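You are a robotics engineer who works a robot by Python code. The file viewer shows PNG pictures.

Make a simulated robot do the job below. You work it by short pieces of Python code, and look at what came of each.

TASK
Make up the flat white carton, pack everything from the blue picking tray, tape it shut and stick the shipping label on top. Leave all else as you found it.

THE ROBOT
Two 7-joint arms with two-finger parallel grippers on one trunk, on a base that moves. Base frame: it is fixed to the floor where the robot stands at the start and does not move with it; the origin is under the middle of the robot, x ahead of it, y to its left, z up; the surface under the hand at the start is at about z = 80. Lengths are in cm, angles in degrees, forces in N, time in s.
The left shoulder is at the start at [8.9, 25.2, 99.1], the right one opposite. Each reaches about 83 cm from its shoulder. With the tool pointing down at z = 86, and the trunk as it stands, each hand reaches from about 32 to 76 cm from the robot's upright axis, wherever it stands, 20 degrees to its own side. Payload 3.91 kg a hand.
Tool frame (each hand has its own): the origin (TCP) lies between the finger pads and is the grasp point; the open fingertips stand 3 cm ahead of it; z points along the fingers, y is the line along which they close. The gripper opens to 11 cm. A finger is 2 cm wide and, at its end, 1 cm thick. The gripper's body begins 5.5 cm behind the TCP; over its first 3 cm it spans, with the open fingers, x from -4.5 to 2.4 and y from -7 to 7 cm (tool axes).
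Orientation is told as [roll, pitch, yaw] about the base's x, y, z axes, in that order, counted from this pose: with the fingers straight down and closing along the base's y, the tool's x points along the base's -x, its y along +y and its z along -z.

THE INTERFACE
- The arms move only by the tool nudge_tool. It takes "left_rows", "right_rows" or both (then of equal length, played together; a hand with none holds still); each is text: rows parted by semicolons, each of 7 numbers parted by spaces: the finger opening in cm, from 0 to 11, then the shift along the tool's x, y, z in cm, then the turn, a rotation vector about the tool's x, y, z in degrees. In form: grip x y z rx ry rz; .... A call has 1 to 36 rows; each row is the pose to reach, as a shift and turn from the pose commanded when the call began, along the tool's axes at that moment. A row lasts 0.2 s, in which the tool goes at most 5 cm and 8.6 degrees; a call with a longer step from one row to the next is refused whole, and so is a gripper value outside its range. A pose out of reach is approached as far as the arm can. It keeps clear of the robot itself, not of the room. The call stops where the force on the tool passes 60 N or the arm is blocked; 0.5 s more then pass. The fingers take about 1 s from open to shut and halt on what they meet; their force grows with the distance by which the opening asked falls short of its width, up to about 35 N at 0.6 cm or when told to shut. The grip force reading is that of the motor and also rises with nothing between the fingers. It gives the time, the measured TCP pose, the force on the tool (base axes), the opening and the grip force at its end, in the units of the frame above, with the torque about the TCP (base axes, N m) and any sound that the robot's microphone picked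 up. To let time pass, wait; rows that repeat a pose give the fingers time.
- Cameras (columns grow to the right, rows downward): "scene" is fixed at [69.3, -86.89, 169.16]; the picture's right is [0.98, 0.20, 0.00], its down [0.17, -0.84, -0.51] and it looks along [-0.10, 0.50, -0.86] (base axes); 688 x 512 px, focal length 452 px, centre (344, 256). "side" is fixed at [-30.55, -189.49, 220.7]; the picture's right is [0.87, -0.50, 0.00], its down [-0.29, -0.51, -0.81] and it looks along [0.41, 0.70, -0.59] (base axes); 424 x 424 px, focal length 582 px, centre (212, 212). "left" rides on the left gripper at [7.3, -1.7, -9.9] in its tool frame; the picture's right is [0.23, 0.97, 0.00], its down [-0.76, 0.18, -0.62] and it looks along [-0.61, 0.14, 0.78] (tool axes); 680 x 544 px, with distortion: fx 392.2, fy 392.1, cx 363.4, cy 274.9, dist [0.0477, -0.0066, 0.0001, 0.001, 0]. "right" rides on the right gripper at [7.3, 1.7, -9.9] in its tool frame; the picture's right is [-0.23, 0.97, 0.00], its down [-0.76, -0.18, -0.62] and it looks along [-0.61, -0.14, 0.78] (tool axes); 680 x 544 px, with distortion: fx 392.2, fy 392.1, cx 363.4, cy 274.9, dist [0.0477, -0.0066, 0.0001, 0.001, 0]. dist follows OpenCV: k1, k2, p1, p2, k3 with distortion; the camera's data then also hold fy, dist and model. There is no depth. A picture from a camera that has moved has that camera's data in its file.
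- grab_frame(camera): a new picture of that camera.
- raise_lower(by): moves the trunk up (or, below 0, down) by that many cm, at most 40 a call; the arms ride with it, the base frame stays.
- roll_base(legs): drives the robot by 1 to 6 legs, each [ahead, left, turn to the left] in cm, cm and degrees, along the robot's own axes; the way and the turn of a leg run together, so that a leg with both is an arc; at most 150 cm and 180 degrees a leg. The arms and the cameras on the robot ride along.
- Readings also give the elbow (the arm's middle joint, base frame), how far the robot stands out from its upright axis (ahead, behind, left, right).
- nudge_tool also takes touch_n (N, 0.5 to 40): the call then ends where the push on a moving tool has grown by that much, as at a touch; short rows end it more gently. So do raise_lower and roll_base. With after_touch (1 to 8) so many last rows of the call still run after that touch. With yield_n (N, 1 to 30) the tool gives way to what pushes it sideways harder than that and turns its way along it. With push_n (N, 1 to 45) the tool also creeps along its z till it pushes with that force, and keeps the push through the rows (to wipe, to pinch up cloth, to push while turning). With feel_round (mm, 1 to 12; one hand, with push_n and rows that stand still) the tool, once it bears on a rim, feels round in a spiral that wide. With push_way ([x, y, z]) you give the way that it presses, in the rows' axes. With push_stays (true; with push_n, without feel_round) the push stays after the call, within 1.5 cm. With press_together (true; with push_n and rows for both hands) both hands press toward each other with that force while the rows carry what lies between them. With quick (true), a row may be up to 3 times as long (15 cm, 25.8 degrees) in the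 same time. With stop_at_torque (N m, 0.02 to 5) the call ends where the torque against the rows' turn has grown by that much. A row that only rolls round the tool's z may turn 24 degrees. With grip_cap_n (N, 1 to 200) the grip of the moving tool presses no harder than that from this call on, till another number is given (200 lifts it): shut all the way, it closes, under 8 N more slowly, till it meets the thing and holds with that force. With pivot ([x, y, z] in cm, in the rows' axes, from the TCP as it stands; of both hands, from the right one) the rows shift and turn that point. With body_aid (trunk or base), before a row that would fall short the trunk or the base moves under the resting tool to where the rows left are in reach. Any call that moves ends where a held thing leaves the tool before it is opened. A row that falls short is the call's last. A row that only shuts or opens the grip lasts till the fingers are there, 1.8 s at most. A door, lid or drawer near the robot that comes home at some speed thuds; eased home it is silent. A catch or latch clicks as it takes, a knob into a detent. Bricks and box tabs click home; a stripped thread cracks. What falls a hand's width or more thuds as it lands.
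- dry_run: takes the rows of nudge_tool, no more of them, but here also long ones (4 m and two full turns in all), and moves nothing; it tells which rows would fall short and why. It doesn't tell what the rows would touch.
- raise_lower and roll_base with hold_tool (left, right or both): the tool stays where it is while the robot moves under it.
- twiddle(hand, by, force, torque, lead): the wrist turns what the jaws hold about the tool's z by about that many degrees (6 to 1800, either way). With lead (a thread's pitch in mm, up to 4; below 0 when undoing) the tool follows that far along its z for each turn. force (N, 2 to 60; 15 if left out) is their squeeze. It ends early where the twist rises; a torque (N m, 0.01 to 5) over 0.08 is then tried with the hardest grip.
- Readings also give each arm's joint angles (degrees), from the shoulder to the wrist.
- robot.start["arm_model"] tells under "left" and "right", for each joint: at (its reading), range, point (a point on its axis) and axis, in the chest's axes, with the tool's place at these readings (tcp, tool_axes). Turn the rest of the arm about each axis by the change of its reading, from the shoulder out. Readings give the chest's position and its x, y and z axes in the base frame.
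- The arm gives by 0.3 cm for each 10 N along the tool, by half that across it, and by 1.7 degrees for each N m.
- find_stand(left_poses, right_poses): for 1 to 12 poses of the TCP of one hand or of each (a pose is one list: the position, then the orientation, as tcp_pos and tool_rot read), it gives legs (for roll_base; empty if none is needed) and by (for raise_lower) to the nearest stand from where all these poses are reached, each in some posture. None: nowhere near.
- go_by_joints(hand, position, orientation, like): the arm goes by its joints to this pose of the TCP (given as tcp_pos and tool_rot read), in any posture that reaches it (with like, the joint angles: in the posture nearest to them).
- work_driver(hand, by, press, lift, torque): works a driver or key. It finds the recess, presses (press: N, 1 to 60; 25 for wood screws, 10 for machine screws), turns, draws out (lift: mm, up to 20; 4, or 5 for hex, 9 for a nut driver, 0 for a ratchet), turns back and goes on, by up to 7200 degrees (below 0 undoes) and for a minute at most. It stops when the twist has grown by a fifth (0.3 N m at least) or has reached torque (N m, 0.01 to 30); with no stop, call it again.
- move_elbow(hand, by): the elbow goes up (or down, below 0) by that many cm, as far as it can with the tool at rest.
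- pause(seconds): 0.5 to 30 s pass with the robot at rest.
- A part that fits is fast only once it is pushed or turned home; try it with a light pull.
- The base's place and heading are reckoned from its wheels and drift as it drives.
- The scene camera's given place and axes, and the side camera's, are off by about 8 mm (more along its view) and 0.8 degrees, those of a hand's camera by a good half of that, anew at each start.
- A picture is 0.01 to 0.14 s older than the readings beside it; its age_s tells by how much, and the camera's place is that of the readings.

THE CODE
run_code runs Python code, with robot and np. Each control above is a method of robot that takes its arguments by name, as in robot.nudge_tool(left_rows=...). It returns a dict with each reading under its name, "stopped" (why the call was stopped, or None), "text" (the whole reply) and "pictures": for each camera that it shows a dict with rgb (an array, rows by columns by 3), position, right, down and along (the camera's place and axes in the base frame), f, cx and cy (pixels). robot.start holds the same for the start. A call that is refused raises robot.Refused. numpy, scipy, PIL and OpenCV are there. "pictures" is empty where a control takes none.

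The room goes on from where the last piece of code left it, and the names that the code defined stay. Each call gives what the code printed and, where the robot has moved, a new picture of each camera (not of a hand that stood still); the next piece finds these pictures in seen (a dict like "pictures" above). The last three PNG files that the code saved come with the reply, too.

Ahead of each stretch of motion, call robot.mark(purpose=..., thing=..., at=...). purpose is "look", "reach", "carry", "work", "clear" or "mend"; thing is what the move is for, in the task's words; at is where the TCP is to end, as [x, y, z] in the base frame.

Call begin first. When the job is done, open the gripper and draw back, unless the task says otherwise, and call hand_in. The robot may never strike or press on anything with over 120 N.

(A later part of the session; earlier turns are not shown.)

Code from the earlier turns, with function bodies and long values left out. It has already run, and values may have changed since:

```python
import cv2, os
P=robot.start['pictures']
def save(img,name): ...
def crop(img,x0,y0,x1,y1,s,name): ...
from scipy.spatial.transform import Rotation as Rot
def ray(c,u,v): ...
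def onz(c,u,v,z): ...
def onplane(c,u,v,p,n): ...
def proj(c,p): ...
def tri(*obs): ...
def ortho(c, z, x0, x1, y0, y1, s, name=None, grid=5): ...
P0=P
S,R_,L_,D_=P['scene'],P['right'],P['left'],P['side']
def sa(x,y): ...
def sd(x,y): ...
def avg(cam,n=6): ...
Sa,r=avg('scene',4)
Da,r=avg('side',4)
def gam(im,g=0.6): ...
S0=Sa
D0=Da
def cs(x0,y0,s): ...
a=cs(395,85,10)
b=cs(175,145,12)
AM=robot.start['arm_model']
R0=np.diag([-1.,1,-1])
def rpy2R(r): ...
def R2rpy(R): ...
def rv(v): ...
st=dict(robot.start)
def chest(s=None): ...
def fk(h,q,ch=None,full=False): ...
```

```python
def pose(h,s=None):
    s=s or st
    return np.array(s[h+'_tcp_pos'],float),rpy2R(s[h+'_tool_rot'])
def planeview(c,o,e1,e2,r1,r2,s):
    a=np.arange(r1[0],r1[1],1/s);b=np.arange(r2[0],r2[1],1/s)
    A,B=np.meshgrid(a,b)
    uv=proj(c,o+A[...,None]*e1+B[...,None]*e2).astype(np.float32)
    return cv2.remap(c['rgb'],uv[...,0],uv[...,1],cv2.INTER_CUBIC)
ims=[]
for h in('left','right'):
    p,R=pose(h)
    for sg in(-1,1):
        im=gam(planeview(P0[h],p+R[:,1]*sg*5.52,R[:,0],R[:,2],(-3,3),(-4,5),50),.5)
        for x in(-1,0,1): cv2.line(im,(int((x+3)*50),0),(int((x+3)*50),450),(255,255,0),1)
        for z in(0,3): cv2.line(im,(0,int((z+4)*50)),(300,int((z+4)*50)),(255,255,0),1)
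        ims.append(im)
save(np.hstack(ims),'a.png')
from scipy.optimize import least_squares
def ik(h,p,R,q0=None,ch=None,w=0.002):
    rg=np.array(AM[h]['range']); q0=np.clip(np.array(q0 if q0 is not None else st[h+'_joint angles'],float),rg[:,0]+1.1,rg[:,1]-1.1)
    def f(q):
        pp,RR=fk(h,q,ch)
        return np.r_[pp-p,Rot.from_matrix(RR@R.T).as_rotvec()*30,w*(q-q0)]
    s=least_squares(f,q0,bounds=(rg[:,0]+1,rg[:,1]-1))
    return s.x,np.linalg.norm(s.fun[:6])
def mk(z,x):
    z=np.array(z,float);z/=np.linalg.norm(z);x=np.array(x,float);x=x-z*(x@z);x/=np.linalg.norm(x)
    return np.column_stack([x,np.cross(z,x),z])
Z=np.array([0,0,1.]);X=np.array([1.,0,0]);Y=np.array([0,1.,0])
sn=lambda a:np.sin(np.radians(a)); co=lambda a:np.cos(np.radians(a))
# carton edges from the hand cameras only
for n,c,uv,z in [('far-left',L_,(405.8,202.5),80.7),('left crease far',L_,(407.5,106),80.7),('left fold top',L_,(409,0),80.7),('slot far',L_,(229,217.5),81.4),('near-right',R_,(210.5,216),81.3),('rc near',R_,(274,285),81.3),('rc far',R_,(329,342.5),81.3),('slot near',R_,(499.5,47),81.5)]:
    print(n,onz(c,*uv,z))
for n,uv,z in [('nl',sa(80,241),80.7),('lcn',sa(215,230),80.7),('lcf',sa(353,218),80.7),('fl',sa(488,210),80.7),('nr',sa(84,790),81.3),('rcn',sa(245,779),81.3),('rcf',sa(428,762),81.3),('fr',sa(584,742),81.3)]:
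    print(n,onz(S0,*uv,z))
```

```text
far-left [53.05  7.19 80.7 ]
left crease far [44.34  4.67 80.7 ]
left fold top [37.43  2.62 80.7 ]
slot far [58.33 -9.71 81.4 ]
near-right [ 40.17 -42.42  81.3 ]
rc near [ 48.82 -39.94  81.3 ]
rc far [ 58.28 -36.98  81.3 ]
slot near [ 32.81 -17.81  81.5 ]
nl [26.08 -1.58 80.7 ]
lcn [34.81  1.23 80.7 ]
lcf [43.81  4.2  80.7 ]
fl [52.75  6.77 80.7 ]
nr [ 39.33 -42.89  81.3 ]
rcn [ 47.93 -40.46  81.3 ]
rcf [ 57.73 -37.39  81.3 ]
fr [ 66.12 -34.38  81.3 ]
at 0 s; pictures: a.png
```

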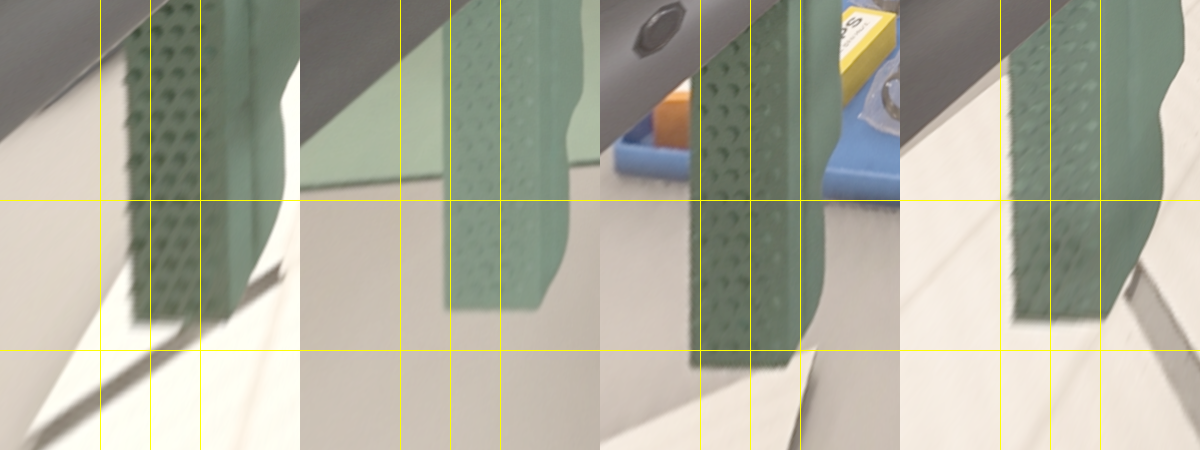

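```python
CAL={k:np.zeros(6) for k in('scene','side','left','right')}
def corr(c,d):
    c=dict(c);R=np.column_stack([c['right'],c['down'],c['along']]);R2=R@rv(d[3:])
    c['position']=np.array(c['position'])+R@d[:3];c['right'],c['down'],c['along']=R2.T;return c
def cam(name,c=None): return corr(c if c is not None else seen[name],CAL[name])
KN=[] # (cam name, cam dict, point, uv, sigma)
LN=[] # line obs: (name,cam,p0,dir,uv)
fo={('left',-1):[(133,322),(227,322),(127,50)],('left',1):[(145,309),(238,309),(143,5)],('right',-1):[(91,366),(187,366),(92,70)],('right',1):[(115,320),(206,320),(109,62)]}
for (h,sg),l in fo.items():
    p,R=pose(h);c={k:v for k,v in P0[h].items() if k!='rgb'}
    uv=[proj(c,p+R@np.array([x/50-3,sg*5.52,z/50-4])) for x,z in l]
    KN.append((h,c,p+R@np.array([-.95,sg*5.5,3]),uv[0],1.));KN.append((h,c,p+R@np.array([.95,sg*5.5,3]),uv[1],1.))
    LN.append((h,c,p+R@np.array([-.95,sg*5.5,3]),R[:,2],uv[2]))
nr=lambda c:{k:v for k,v in c.items() if k!='rgb'}
s_,d_,l_,r_=[(n,nr(P0[n])) for n in('scene','side','left','right')]
PT={'nr':[(s_,sa(84,790)),(r_,(210.5,216)),(d_,sd(356,564))],'fr':[(s_,sa(584,742)),(d_,sd(561,427))],
'fl':[(s_,sa(488,210)),(l_,(405.8,202.5))],'sfo':[(s_,sa(518,398)),(l_,(229,217.5)),(d_,sd(372,326))],'sfi':[(s_,sa(384,409)),(l_,(196,126))],
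'sno':[(s_,sa(82,435)),(r_,(494,46))],'sni':[(s_,sa(227,423)),(r_,(529,158))],'lcf':[(s_,sa(353,217)),(l_,(407.5,106))],
'rcn':[(s_,sa(245,779)),(r_,(274,285))],'rcf':[(s_,sa(428,762)),(r_,(329,342.5))],'nl':[(s_,sa(80,241)),(d_,sd(57,383))],
'roll':[(s_,a(297,353)),(d_,b(226,262))],'roller':[(s_,a(513,92)),(d_,b(197,98))],'lab':[(s_,a(218,1075)),(d_,b(598,543))]}
def bundle(show=True):
    names=list(CAL);keys=list(PT)
    x0=np.concatenate([CAL[n] for n in names]+[tri(*[(corr(c,CAL[n]),*uv) for (n,c),uv in PT[k]])[0] for k in keys])
    def f(x):
        d={n:x[6*i:6*i+6] for i,n in enumerate(names)};o=[]
        for n in names:
            sg=np.array([.6,.6,1.,.6,.6,.6]) if n in('scene','side') else np.array([.35,.35,.5,.4,.4,.4])
            o.append(d[n]/sg)
        for n,c,p,uv,s in KN: o.append((proj(corr(c,d[n]),p)-uv)/s)
        for n,c,p,e,uv in LN:
            cc=corr(c,d[n]);oo,dd=ray(cc,*uv);nn=np.cross(e,p-oo);o.append([dd@nn/np.linalg.norm(nn)*392])
        for j,k in enumerate(keys):
            p=x[24+3*j:27+3*j]
            for (n,c),uv in PT[k]: o.append((proj(corr(c,d[n]),p)-uv)/(.5 if n in('scene','side') else 1.2))
        return np.concatenate(o)
    s=least_squares(f,x0,loss='soft_l1')
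    for i,n in enumerate(names): CAL[n]=s.x[6*i:6*i+6]
    out={k:s.x[24+3*j:27+3*j] for j,k in enumerate(keys)}
    if show: print(CAL,'rms',np.sqrt(np.mean(s.fun**2)),'max',np.abs(s.fun).max())
    return out
o=bundle()
for k,v in o.items(): print(k,v)
```

```text
{'scene': array([ 0.07, -0.04, -0.1 , -0.31,  0.61,  0.02]), 'side': array([ 0.14, -0.01,  0.1 , -0.04,  0.01,  0.06]), 'left': array([-0.22,  0.  ,  1.04, -0.35, -0.09,  0.24]), 'right': array([-0.13, -0.06,  0.03, -0.03, -0.13, -0.36])} rms 0.4584494955730539 max 2.0836397629709134
nr [ 40.4  -42.95  80.76]
fr [ 67.36 -34.39  80.62]
fl [54.12  7.23 79.68]
sfo [59.25 -9.83 80.56]
sfi [ 50.79 -12.58  80.56]
sno [ 32.76 -18.2   80.43]
sni [ 41.42 -15.53  80.4 ]
lcf [45.23  4.66 79.8 ]
rcn [ 49.12 -40.46  80.76]
rcf [ 58.9  -37.38  80.66]
nl [27.37 -1.39 79.77]
roll [73.59  6.76 84.55]
roller [78.41 18.   84.57]
lab [ 74.05 -19.49  86.89]
at 0 s; pictures: none, as the robot has not moved
```

```python
from scipy.spatial.transform import Slerp
CMD={h:pose(h) for h in('left','right')}; GR={'left':11.,'right':11.}
def ang(Ra,Rb): return np.degrees(Rot.from_matrix(Ra.T@Rb).magnitude())
def lerp(a,b,t):
    return (a[0]+(b[0]-a[0])*t, a[1]@Rot.from_rotvec(Rot.from_matrix(a[1].T@b[1]).as_rotvec()*t).as_matrix(), a[2]+(b[2]-a[2])*t)
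def plan(L=None,R=None,v=4.,w=7.5,smooth=1,minrows=1):
    """waypoints (p,R,g) per hand, same count; returns per-hand list of row poses"""
    W={h:[(CMD[h][0],CMD[h][1],GR[h])]+[(np.array(p,float),r,g) for p,r,g in l] for h,l in(('left',L),('right',R)) if l}
    n=len(next(iter(W.values())))
    T=[0]
    for i in range(n-1):
        T.append(T[-1]+max(max(np.linalg.norm(l[i+1][0]-l[i][0])/v,ang(l[i][1],l[i+1][1])/w,abs(l[i+1][2]-l[i][2])/2.2,1e-6) for l in W.values()))
    N=max(int(np.ceil(T[-1]-1e-6)),minrows);out={}
    for h,l in W.items():
        o=[]
        for k in range(N+1):
            t=T[-1]*k/N;i=min(np.searchsorted(T,t,side='right')-1,n-2)
            o.append(lerp(l[i],l[i+1],(t-T[i])/(T[i+1]-T[i])))
        for _ in range(smooth):
            o=[o[0]]+[lerp(o[k],lerp(o[k-1],o[k+1],.5),.5) for k in range(1,N)]+[o[-1]]
        out[h]=o[1:]
    return out
def rows(h,l,base=None):
    p0,Ra=base or CMD[h]
    return '; '.join(' '.join('%.3f'%x for x in [np.clip(g,0,11),*(Ra.T@(p-p0)),*Rot.from_matrix(Ra.T@R).as_rotvec(degrees=True)]) for p,R,g in l)
def show(r,hs=('left','right')):
    print('t %.1f stopped: %s'%(r['clock'],r['stopped']))
    for h in hs:
        if h+'_tcp_pos' in r: print(' ',h,r[h+'_tcp_pos'],r[h+'_tool_rot'],'F',r[h+'_force'],'T',r[h+'_wrist_torque'],'w',r[h+'_width'],'gf',r[h+'_grip_force'],'q',np.round(r[h+'_joint angles']).astype(int).tolist())
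    ex=[l for l in r['text'].split('\n') if l and not any(l.startswith(k) for k in('clock','left_','right_','trunk travel','robot x','stands out','chest'))]
    if ex: print('  |',' / '.join(ex)[:600])
def upd(r):
    st.update({k:v for k,v in r.items() if k!='pictures'})
def sync(*hs):
    for h in hs or('left','right'): CMD[h]=pose(h)
def run(pl,quiet=False,**kw):
    N=len(next(iter(pl.values())));r=None
    nc=int(np.ceil(N/36));sz=int(np.ceil(N/nc))
    for i in range(0,N,sz):
        r=robot.nudge_tool(**{h+'_rows':rows(h,l[i:i+sz]) for h,l in pl.items()},**kw);upd(r)
        bad=False
        for h,l in pl.items():
            p,R,g=l[i:i+sz][-1];pm,Rm=pose(h);GR[h]=g
            e=np.linalg.norm(pm-p);ea=ang(R,Rm)
            if r['stopped'] or e>1.5 or ea>6 or 'push_n' in kw or 'yield_n' in kw:
                CMD[h]=(pm,Rm);bad=bad or bool(r['stopped']) or not('push_n' in kw or 'yield_n' in kw)
            else: CMD[h]=(p,R)
            if e>.3 or ea>1.2: print('  [%s off by %s, %.1f deg]'%(h,pm-p,ea))
        if bad: break
    if not quiet or bad: show(r,list(pl))
    return r
def go(L=None,R=None,v=4.,w=7.5,smooth=1,minrows=1,**kw): return run(plan(L,R,v,w,smooth,minrows),**kw)
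def dry(L=None,R=None):
    r=robot.dry_run(**{h+'_rows':rows(h,l) for h,l in(('left',L),('right',R)) if l});print(r['text'][:900]);return r
def tipp(p,R,off): return np.array(p,float)-R@np.array(off,float)   # TCP that puts tool point off at p
U=np.array([.305,-.952,0]);U/=np.linalg.norm(U);V=np.cross(Z,U)
A=np.array([40.0,3.1,80.]);C=np.array([53.7,-38.8,80.])
RL=mk(U*sn(57)-Z*co(57),Z); 
def RRl(l): return mk(-Z*co(l)+U*sn(l),-U)
pL=tipp(A-1.5*U,RL,[-1,0,3]); pR=tipp(C+1.5*U,RRl(3),[1,0,3])
print(pL,R2rpy(RL),pR,R2rpy(RRl(3)))
Lw=[(pL+[0,0,6],RL,6),(pL,RL,6),(pL,RL,6),(pL,RL,6),(pL,RL,6)]
Rw=[(pR+[0,0,6],RRl(3),6),(pR,RRl(3),6)]+[(tipp(A+U*(26+17*co(t))+Z*17*sn(t),RRl(l),[1,0,2]),RRl(l),6) for t,l in((45,12),(90,22),(105,25))]
r=dry(Lw,Rw)
for h,W in(('left',Lw),('right',Rw)):
    q=None
    for p,R,g in W: q,e=ik(h,p,R,q);print(h,np.round(q),round(e,2))
```

```text
[38.94  6.41 82.47] [  0.    57.   107.76] [ 54.41 -41.03  83.05] [  0.    -3.   -72.24]
every row is in reach
left [  63.   15.  -16.  143. -115.  100.   -4.] 0.54
left [  50.   17.  -17.  143. -120.   91.  -14.] 0.0
left [  50.   17.  -17.  143. -120.   91.  -14.] 0.0
left [  50.   17.  -17.  143. -120.   91.  -14.] 0.0
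left [  50.   17.  -17.  143. -120.   91.  -14.] 0.0
right [131.  62. -81.  93. -90. 104. -77.] 0.0
right [125.  63. -83.  95. -93.  96. -76.] 0.0
right [137.  55. -81. 104. -90. 112. -60.] 0.0
right [154.  38. -93. 109. -78. 114. -39.] 0.0
right [154.  30. -93. 109. -76. 114. -32.] 0.0
at 0 s; pictures: scene, side
```

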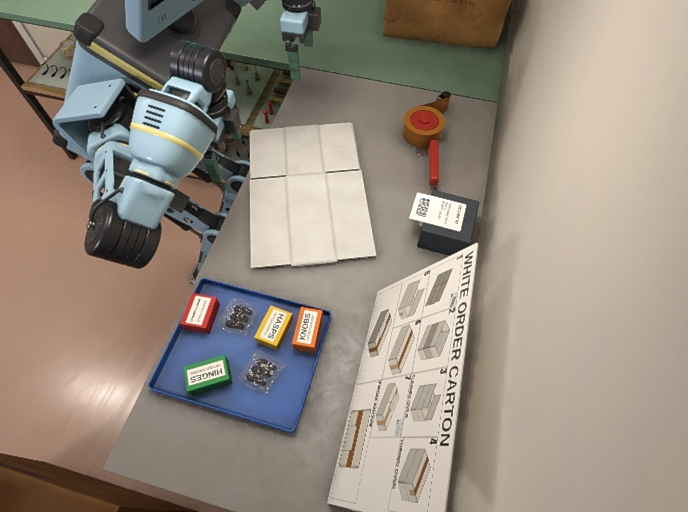

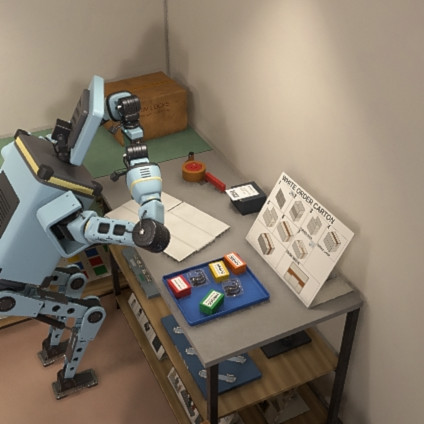

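```python
robot.mark(purpose='reach',thing='flat white carton',at=[38.9,6.4,82.5])
r=robot.raise_lower(by=16,hold_tool='both');upd(r);print(r['text']);sync()
for h,W in(('left',Lw),('right',Rw)):
    q=None
    for p,R,g in W: q,e=ik(h,p,R,q);print(h,np.round(q),round(e,2),fk(h,q,full=True)[2][3])
```

```text
clock: 2.9
left_tcp_pos: [43.28, 0.45, 105.88]
left_tool_rot: [0.1, 0.1, 0.0]
left_force: [0.1, 0.4, 0.1]
left_wrist_torque: [0.01, 0.02, -0.01]
left_width: 11.05
left_grip_force: 0.1
left_joint angles: [122.1, 14.0, -79.1, 100.1, -81.8, 101.1, -92.5]
left_elbow: [38.88, 30.42, 118.65]
right_tcp_pos: [33.52, -27.29, 101.6]
right_tool_rot: [0.0, 0.0, -0.1]
right_force: [0.1, 0.1, 0.8]
right_wrist_torque: [-0.01, 0.01, -0.03]
right_width: 11.0
right_grip_force: 0.0
right_joint angles: [117.4, 68.4, -77.7, 139.1, -79.3, 98.4, -108.5]
right_elbow: [21.39, -55.07, 115.6]
trunk travel left (down, up): [-41.0, 10.4]
robot x, y, heading: [-0.23, -0.16, 0.0]
stands out: [48.4, 28.8, 36.3, 61.5]
chest position: [4.33, -0.0, 115.33]
chest axes: [[0.8985, 0.0, -0.4389], [0.0, 1.0, 0.0], [0.4389, 0.0, 0.8985]]
left [  43.   40.  -39.  131. -119.   56.  -17.] 0.0 [16.28 45.03 89.56]
left [  38.   39.  -42.  124. -120.   49.  -26.] 0.0 [14.15 44.76 88.58]
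left [  38.   39.  -42.  124. -120.   49.  -26.] 0.0 [14.15 44.76 88.58]
left [  38.   39.  -42.  124. -120.   49.  -26.] 0.0 [14.15 44.76 88.58]
left [  38.   39.  -42.  124. -120.   49.  -26.] 0.0 [14.15 44.76 88.58]
right [106.  58. -86.  87. -98.  85. -79.] 0.0 [ 25.81 -52.   111.12]
right [ 100.   57.  -88.   84. -100.   78.  -80.] 0.0 [ 26.21 -51.33 108.92]
right [ 112.   55.  -87.  103. -103.   96.  -60.] 0.0 [ 27.74 -50.65 112.92]
right [ 118.   38.  -88.  111. -101.  110.  -37.] 0.0 [ 34.05 -43.54 115.37]
right [ 117.   31.  -89.  111. -100.  113.  -30.] 0.0 [ 36.23 -39.7  115.19]
at 3 s; pictures: scene, side
```

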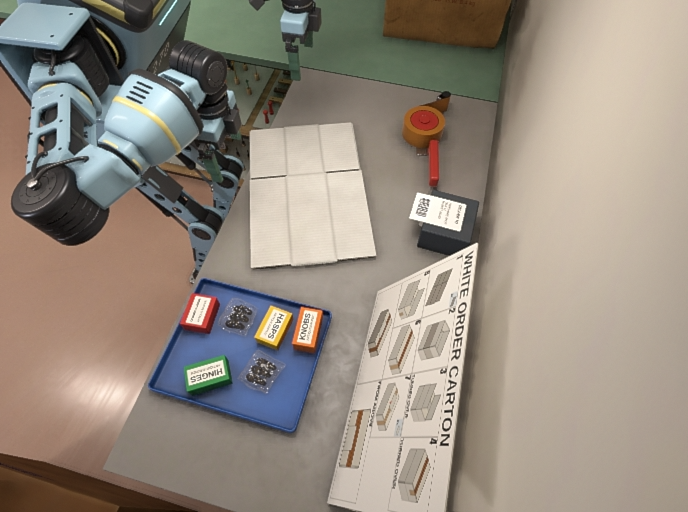

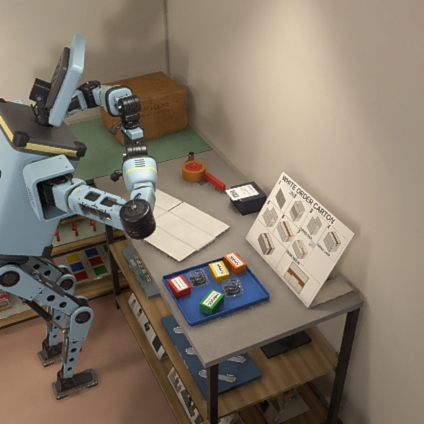

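```python
robot.mark(purpose='reach',thing='flat white carton',at=list(pL))
r=go(L=[(pL+[0,0,5],RL,5.5)],R=[(pR+[0,0,5],RRl(3),5.5)])
print(st['left_elbow'],st['right_elbow'])
```

```text
t 6.5 stopped: None
  left [38.85, 6.42, 87.43] [0.3, 57.0, 107.6] F [-0.5, 0.1, 0.4] T [0.0, -0.04, 0.0] w 5.51 gf 0.1 q [68, 53, -70, 129, -122, 34, -2]
  right [54.5, -41.01, 88.1] [-0.1, -2.7, -72.3] F [-0.3, -0.1, -0.3] T [-0.01, 0.01, 0.01] w 5.51 gf 0.1 q [104, 58, -86, 86, -98, 84, -79]
  | left joints allow a turn about the tool's z of: [220.0, -220.0] / right joints allow a turn about the tool's z of: [250.0, -90.0]
[21.7, 49.9, 98.52] [25.76, -51.79, 110.77]
at 7 s; pictures: scene, right, left, side
```

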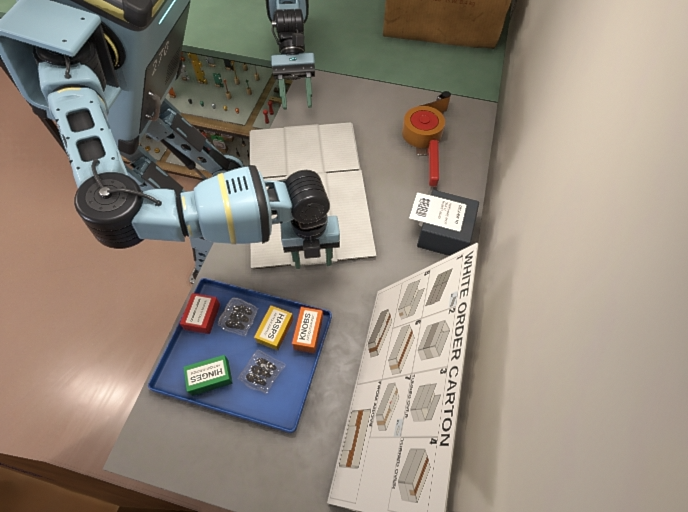

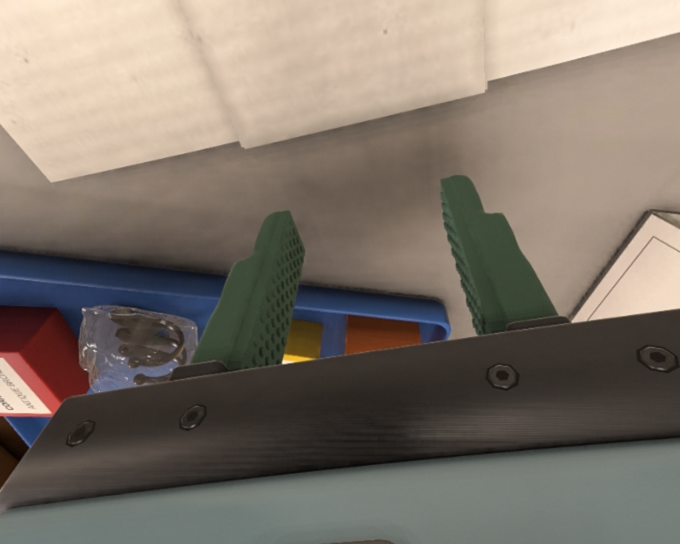

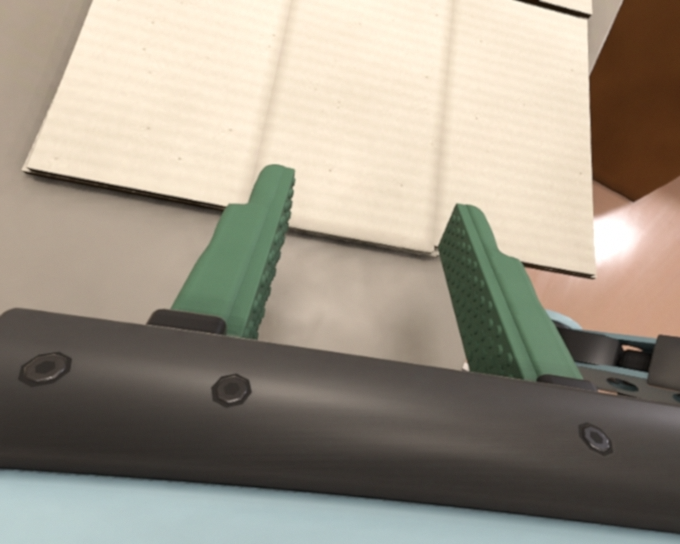

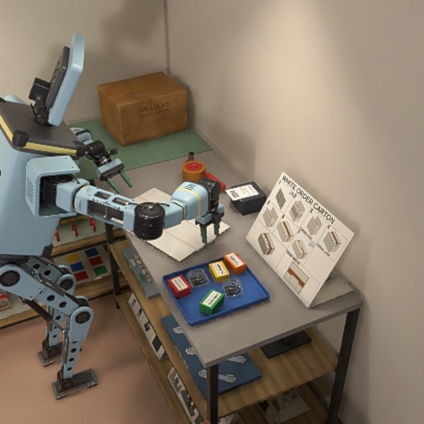

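```python
P1=dict(seen)
l1=('left',nr(P1['left']));r1=('right',nr(P1['right']))
PT['fl'].append((l1,(24,168)));PT['nl'].append((l1,(595,274)));PT['sno'].append((l1,(591,15)))
PT['lcn']=[(s_,sa(215,229)),(l1,(436,252))]
PT['nr'].append((r1,(52,182)));PT['rcn'].append((r1,(245,148)));PT['rcf'].append((r1,(487,92)))
for h,pts in(('left',[((294,168),(1,1)),((457,204),(1,-1)),((437,248),(-1,-1))]),('right',[((289,211),(1,-1)),((304,253),(-1,-1)),((441,179),(1,1))])):
    p,R=pose(h);c=cam(h)
    for uv,(sx,sy) in pts:
        # pick the matching side
        best=min((-1,1),key=lambda s:np.linalg.norm(proj(c,p+R@np.array([.95*sx,s*2.755,3]))-uv))
        q=p+R@np.array([.95*sx,best*2.755,3]);print(h,uv,proj(c,q));KN.append((h,nr(P1[h]),q,np.array(uv,float),1.2))
o=bundle()
for k,v in o.items(): print(k,v)
def mark(im,c,pts,x0,y0,s):
    for p in pts:
        u,v=proj(c,p);cv2.circle(im,(int((u-x0+.5)*s),int((v-y0+.5)*s)),3,(255,0,0),-1)
    return im
def tips(h,z=3):
    p,R=pose(h);w=st[h+'_width']/2
    return [p+R@np.array([sx*.95,sy*w,z]) for sx in(-1,1) for sy in(-1,1)]
i1=mark(crop(P1['scene']['rgb'],265,65,325,125,10,'a.png'),cam('scene'),tips('left'),265,65,10)
i2=mark(crop(P1['scene']['rgb'],283,225,343,285,10,'a.png'),cam('scene'),tips('right'),283,225,10)
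i3=mark(crop(P1['side']['rgb'],95,150,155,210,10,'a.png'),cam('side'),tips('left'),95,150,10)
i4=mark(crop(P1['side']['rgb'],180,195,240,255,10,'a.png'),cam('side'),tips('right'),180,195,10)
save(np.vstack([np.hstack([i1,i2]),np.hstack([i3,i4])]),'a.png')
```

```text
left (294, 168) [292.26 169.39]
left (457, 204) [451.83 203.33]
left (437, 248) [433.35 247.56]
right (289, 211) [288.14 213.96]
right (304, 253) [304.41 254.62]
right (441, 179) [437.03 183.26]
{'scene': array([ 0.49, -0.09, -0.1 , -0.23,  0.35, -0.23]), 'side': array([ 0.15,  0.  ,  0.36,  0.04,  0.01, -0.09]), 'left': array([-0.16,  0.01,  1.03, -0.35, -0.41,  0.11]), 'right': array([-0.09, -0.17,  0.03, -0.56, -0.3 , -0.43])} rms 0.8058343287094469 max 3.707057640220673
nr [ 40.45 -42.97  81.1 ]
fr [ 67.31 -34.42  81.08]
fl [53.83  6.85 80.27]
sfo [59.08 -9.93 80.95]
sfi [ 50.69 -12.65  80.91]
sno [ 32.77 -18.53  81.2 ]
sni [ 41.36 -15.8   80.91]
lcf [45.12  4.41 80.3 ]
rcn [ 49.24 -40.53  81.1 ]
rcf [ 58.94 -37.48  81.15]
nl [27.38 -1.83 80.29]
roll [73.26  6.31 85.26]
roller [77.97 17.37 85.38]
lab [ 73.89 -19.63  87.41]
lcn [35.77  1.28 80.25]
at 7 s; pictures: a.png
```

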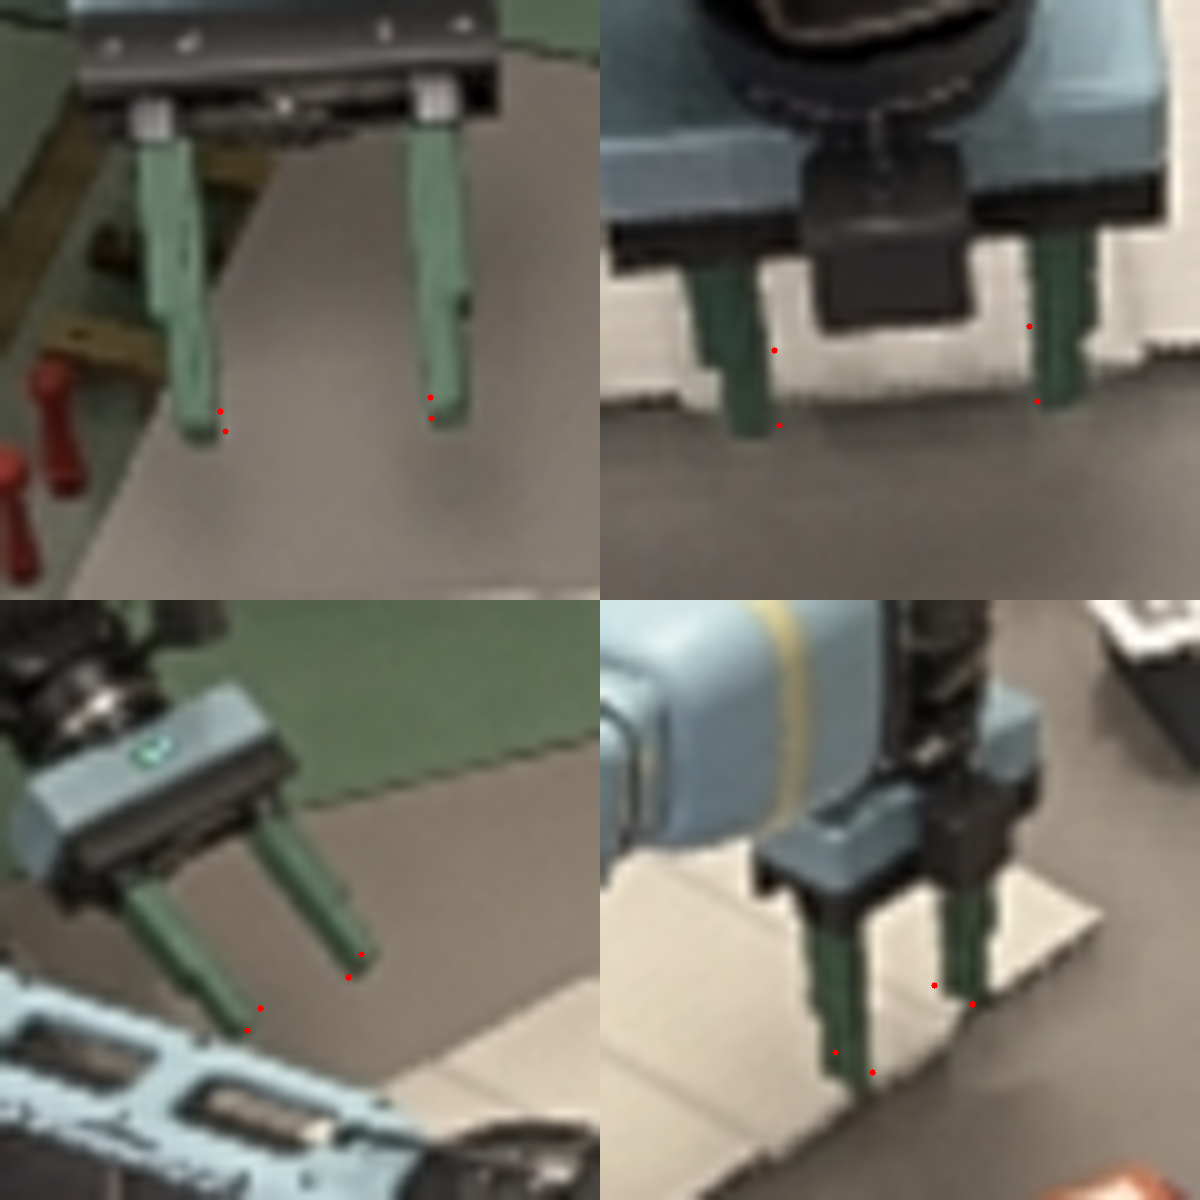

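```python
A=np.array([40.45,2.85,79.3]);C=np.array([54.1,-39.0,79.3]);U=(C-A)/np.linalg.norm(C-A);V=np.cross(Z,U);print(U)
RL=mk(U*sn(57)-Z*co(57),Z)
pL=tipp(A-1.8*U+.25*Z,RL,[-1,0,3]); pR=tipp(C+1.0*U,RRl(2),[1,0,3])
robot.mark(purpose='reach',thing='flat white carton',at=list(pL))
r=go(L=[(pL+Z*1.2,RL,5.5),(pL,RL,5.5)],R=[(pR+Z*1.2,RRl(2),5.5),(pR,RRl(2),5.5)],v=.5,touch_n=3)
print(tips('left'),tips('right'))
```

```text
[ 0.31 -0.95  0.  ]
  [left off by [-0.02  0.09  0.66], 0.1 deg]
  [right off by [0.02 0.16 0.75], 0.3 deg]
t 9.5 stopped: stopped in row 12 (right hand): the force on the tool changed by as much as was asked; the commanded pose now lies on the row's line, as far along as the tool got
  left [39.26, 6.53, 82.68] [0.0, 57.1, 108.0] F [-0.3, 0.0, -0.6] T [0.02, 0.01, -0.02] w 5.51 gf 0.1 q [64, 51, -73, 123, -124, 29, -7]
  right [54.71, -40.64, 83.08] [0.1, -1.8, -71.8] F [0.4, -0.1, 0.4] T [0.0, -0.02, 0.02] w 5.51 gf 0.1 q [99, 56, -87, 82, -100, 78, -81]
  | left joints allow a turn about the tool's z of: [220.0, -230.0] / right joints allow a turn about the tool's z of: [250.0, -90.0] / stopped in row 12 (right hand): the force on the tool changed by as much as was asked; the commanded pose now lies on the row's line, as far along as the tool got
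[array([42.5 ,  5.48, 80.25]), array([37.26,  3.77, 80.25]), array([42.82,  4.5 , 81.85]), array([37.58,  2.79, 81.85])] [array([ 52.42, -42.49,  80.11]), array([ 57.66, -40.77,  80.12]), array([ 51.83, -40.69,  80.05]), array([ 57.06, -38.97,  80.06])]
at 10 s; pictures: scene, right, left, side
```

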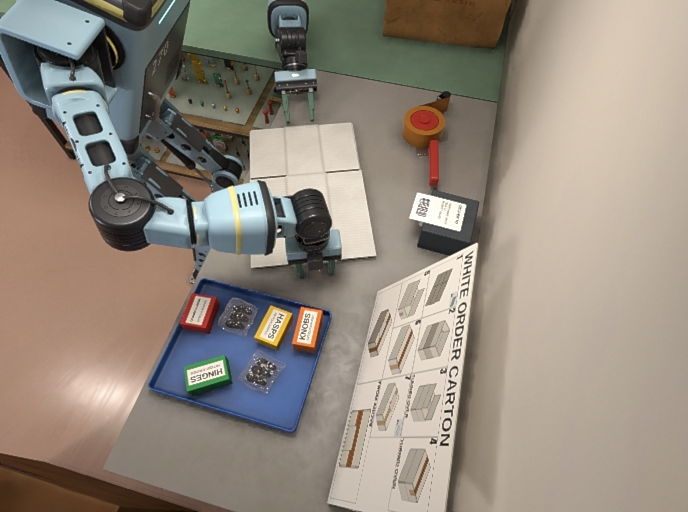

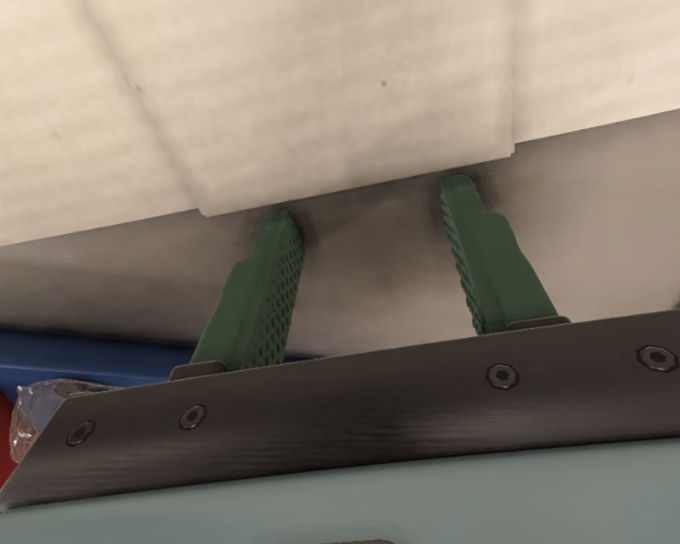

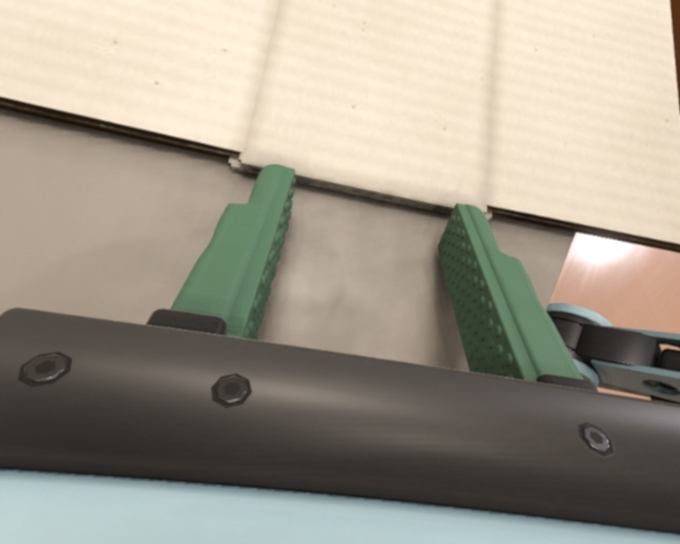

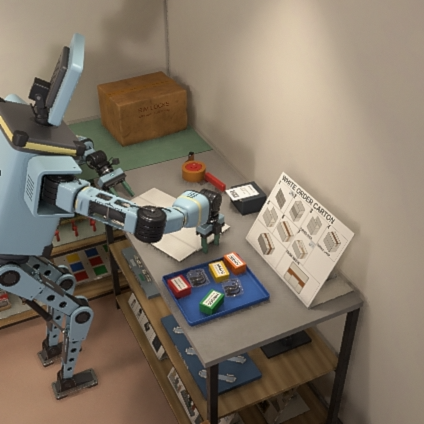

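```python
robot.mark(purpose='work',thing='flat white carton',at=[46.5,-21,99])
pl,Rl=CMD['left'];pr,Rr=CMD['right']
pl2=pl+U*1.4-Z*.14
r=go(L=[(pl2,RL,5.5),(pl2,RL,5.5)],R=[(pr-U*.7+Z*.06,Rr,5.5),(pr-U*2.2+Z*.1,Rr,5.5)],v=.3,touch_n=7,smooth=0)
print(tips('left'),tips('right'))
```

```text
[right off by [ 0.27 -0.82 -0.1 ], 0.6 deg]
t 12.0 stopped: stopped in row 10 (right hand): the force on the tool changed by as much as was asked; the commanded pose now lies on the row's line, as far along as the tool got
  left [39.64, 5.35, 82.6] [0.0, 57.1, 108.0] F [-0.1, 1.2, 0.6] T [-0.03, 0.02, -0.01] w 5.51 gf 0.0 q [64, 49, -73, 122, -125, 30, -6]
  right [54.3, -39.37, 83.08] [0.0, -2.3, -72.1] F [0.5, -0.1, 0.4] T [-0.04, 0.0, -0.01] w 5.51 gf 0.1 q [99, 56, -87, 85, -101, 79, -78]
  | left joints allow a turn about the tool's z of: [220.0, -220.0] / right joints allow a turn about the tool's z of: [250.0, -90.0] / stopped in row 10 (right hand): the force on the tool changed by as much as was asked; the commanded pose now lies on the row's line, as far along as the tool got
[array([42.88,  4.3 , 80.17]), array([37.64,  2.59, 80.17]), array([43.2 ,  3.32, 81.77]), array([37.96,  1.61, 81.77])] [array([ 52.01, -41.23,  80.12]), array([ 57.25, -39.54,  80.12]), array([ 51.42, -39.43,  80.04]), array([ 56.67, -37.73,  80.04])]
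at 12 s; pictures: scene, right, left, side
```

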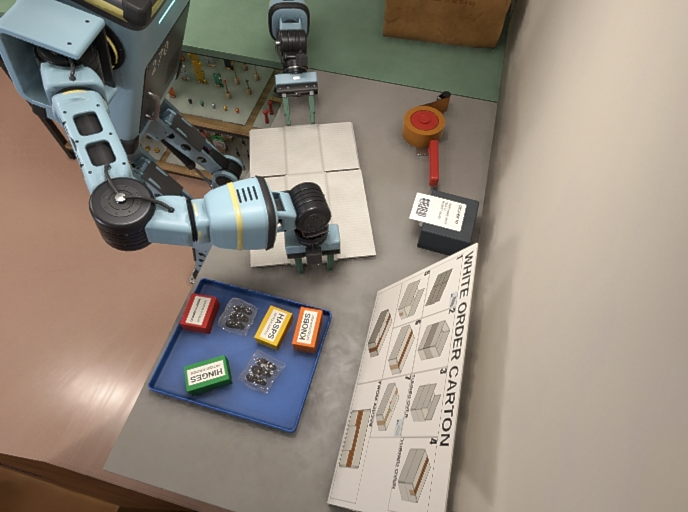

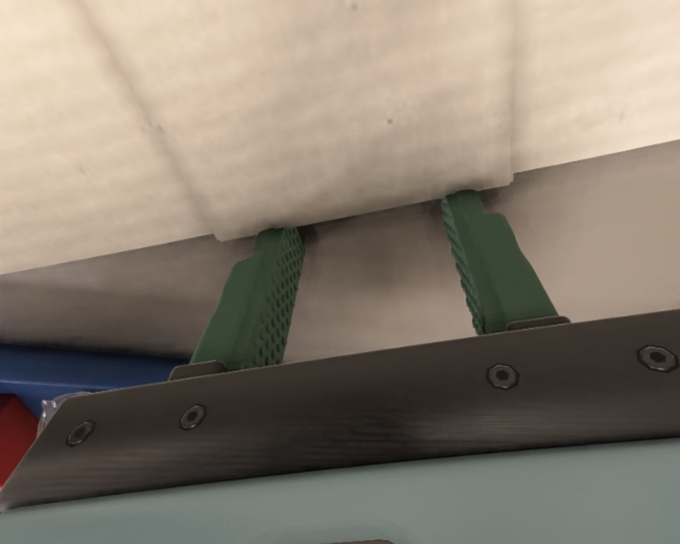

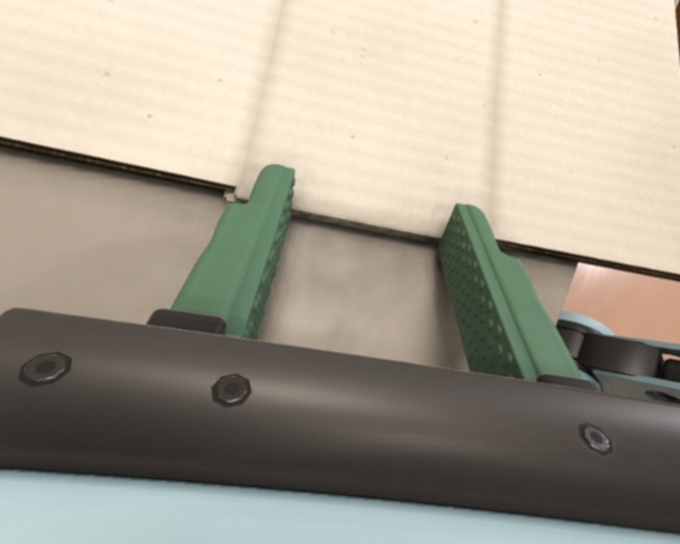

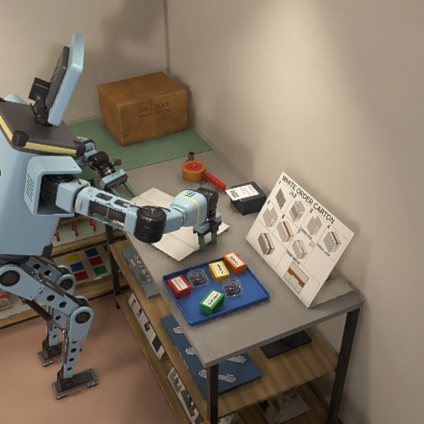

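```python
pr,Rr=CMD['right'];c0=pr+Rr@np.array([.95,0,2.0])
Ws=17.6;Bp=c0-U*Ws;Bp[2]=80.3;Ap=Bp-U*26.3
def arcR(t,d):
    c=Bp+Ws*(U*co(t)+Z*sn(t));e=(c-Ap)/np.linalg.norm(c-Ap);l=2+t*0.24
    R=RRl(l);return (tipp(c-d*e,R,[.95,0,2.0]),R,5.5)
W=[arcR(2.6,.25),arcR(3,.5)]+[arcR(t,.5) for t in (5,8,12,16,20,25,30,35)]
r=run({'right':W});print(r['left_force'],r['left_tcp_pos'])
```

```text
[right off by [ 0.13 -0.91  0.17], 0.9 deg]
t 14.5 stopped: None
  right [53.2, -36.51, 92.58] [-0.2, -11.3, -72.1] F [2.6, -5.0, 0.5] T [-0.22, -0.08, -0.2] w 5.51 gf 0.1 q [108, 56, -85, 97, -105, 93, -66]
  | right joints allow a turn about the tool's z of: [240.0, -100.0]
[-2.5, 7.4, 1.1] [39.46, 6.2, 82.71]
at 15 s; pictures: scene, right, left, side
```

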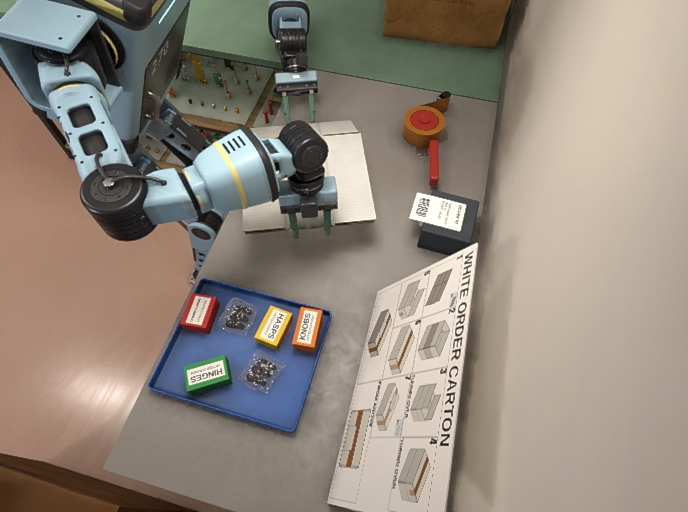

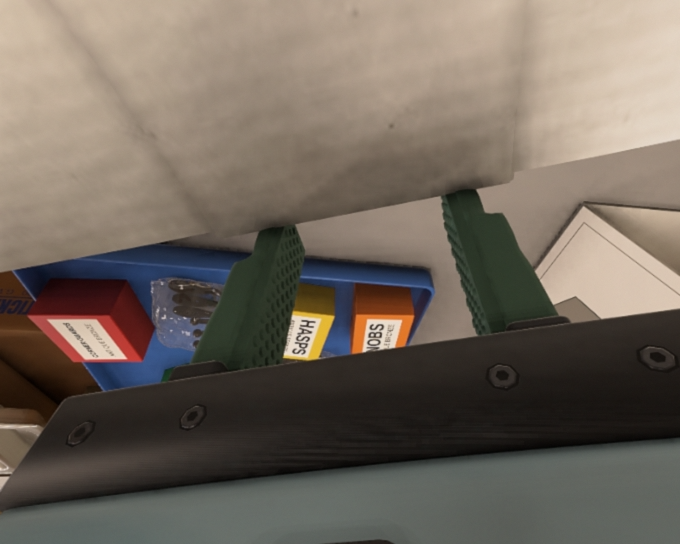

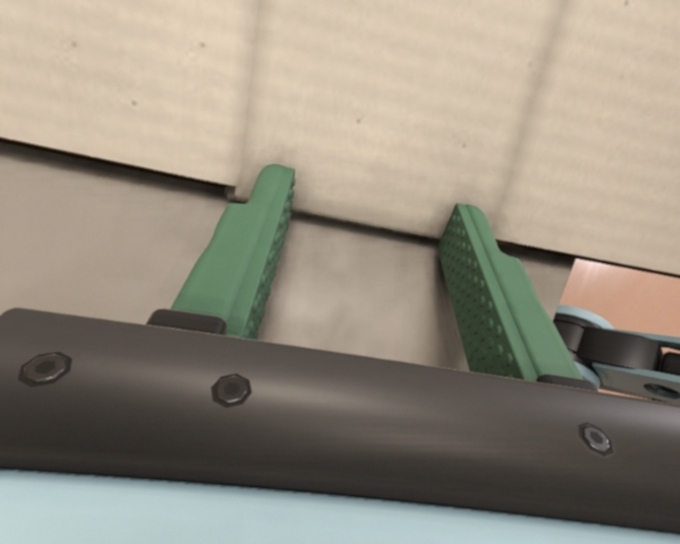

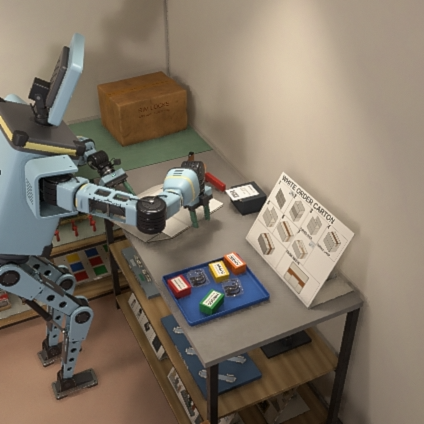

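```python
def sect(c,uvs,off):
    return [np.array([(q-Ap)@U,q[2]-80]) for q in [onplane(c,*uv,Ap+V*off,V) for uv in uvs]]
print(sect(cam('scene'),[(353,121),(359.5,132),(374.5,219)],14.0))
W=[arcR(t,.6) for t in np.arange(40,91,5)]
r=run({'right':W});print(r['left_force'],r['left_tcp_pos'])
```

```text
[array([2.71, 2.55]), array([13.84,  9.35]), array([38.72,  7.74])]
t 17.2 stopped: None
  right [48.33, -21.45, 99.97] [0.0, -23.6, -71.8] F [-0.5, -0.6, 0.6] T [-0.05, 0.03, -0.01] w 5.51 gf 0.0 q [128, 36, -101, 110, -95, 102, -36]
  | right joints allow a turn about the tool's z of: [210.0, -130.0]
[-0.1, 0.9, 0.0] [39.76, 5.48, 82.65]
at 17 s; pictures: scene, right, left, side
```

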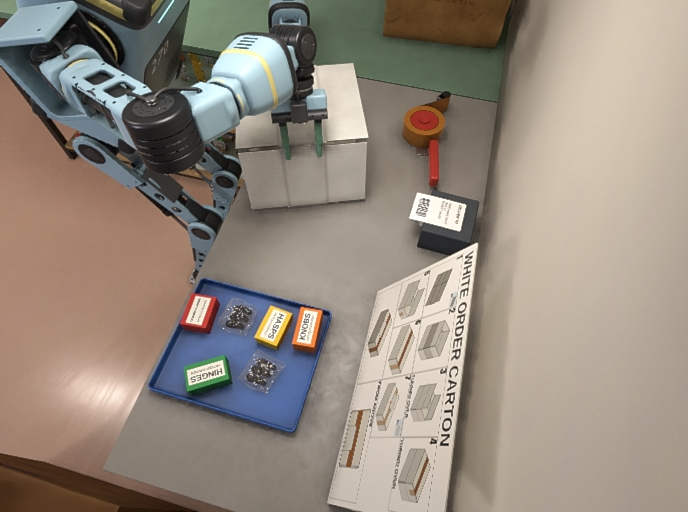

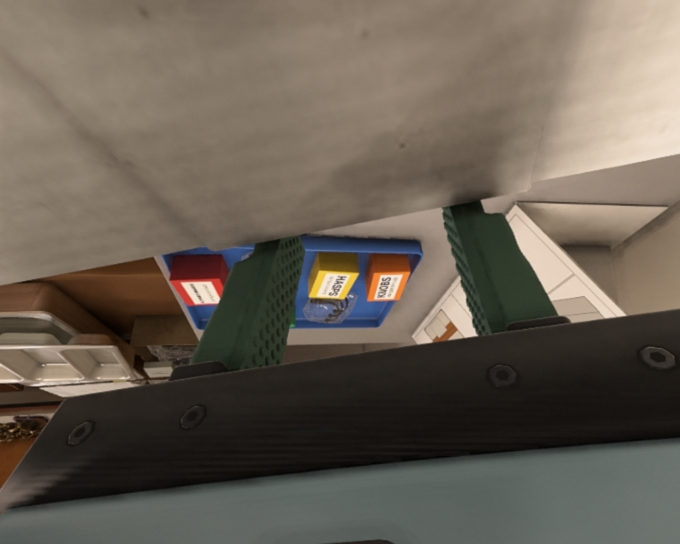

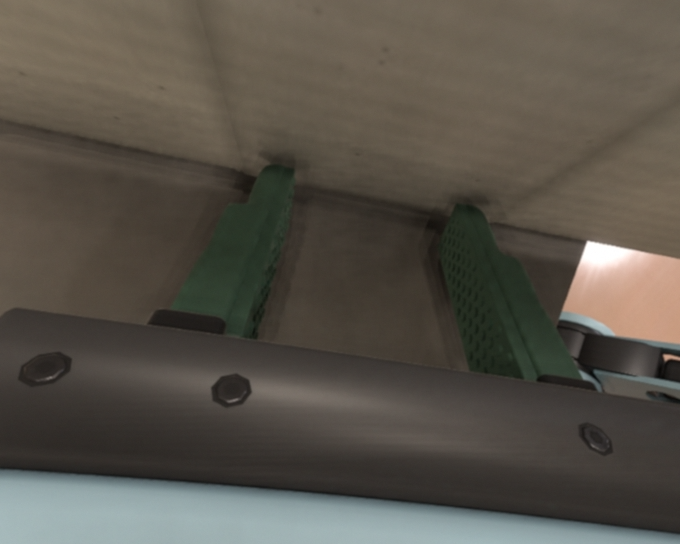

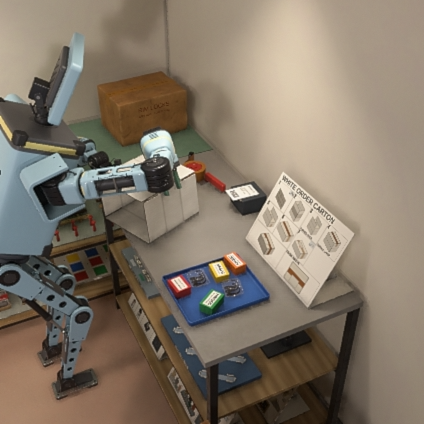

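```python
c=cam('scene')
crop(c['rgb'],225,50,385,220,6,'a.png');crop(seen['side']['rgb'],90,140,220,255,8,'b.png')
print(sect(c,[(353,63.5),(368,139),(365,199)],14.0), sect(c,[(237,149),(251.5,209)],-14.0))
print(r['text'])
```

```text
[array([-0.29, 18.1 ]), array([24.98, 18.14]), array([26.73, -0.62])] [array([24.49, 17.85]), array([27.05, -0.09])]
clock: 17.2
left_tcp_pos: [39.76, 5.48, 82.65]
left_tool_rot: [0.2, 57.2, 108.1]
left_force: [-0.1, 0.9, 0.0]
left_wrist_torque: [0.02, 0.02, 0.06]
left_width: 5.51
left_grip_force: 0.6
left_joint angles: [63.7, 48.7, -72.8, 121.9, -125.0, 30.2, -6.0]
left_elbow: [21.54, 48.23, 96.27]
right_tcp_pos: [48.33, -21.45, 99.97]
right_tool_rot: [0.0, -23.6, -71.8]
right_force: [-0.5, -0.6, 0.6]
right_wrist_torque: [-0.05, 0.03, -0.01]
right_width: 5.51
right_grip_force: 0.0
right_joint angles: [128.3, 36.5, -100.9, 110.5, -95.4, 102.4, -36.4]
right_elbow: [33.94, -42.69, 120.69]
right joints allow a turn about the tool's z of: [210.0, -130.0]
trunk travel left (down, up): [-41.0, 10.4]
robot x, y, heading: [-0.23, -0.16, 0.0]
stands out: [53.7, 28.6, 55.5, 49.3]
chest position: [4.25, 0.01, 115.78]
chest axes: [[0.9015, -0.0003, -0.4328], [0.0001, 1.0, -0.0005], [0.4328, 0.0004, 0.9015]]
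at 17 s; pictures: a.png, b.png
```

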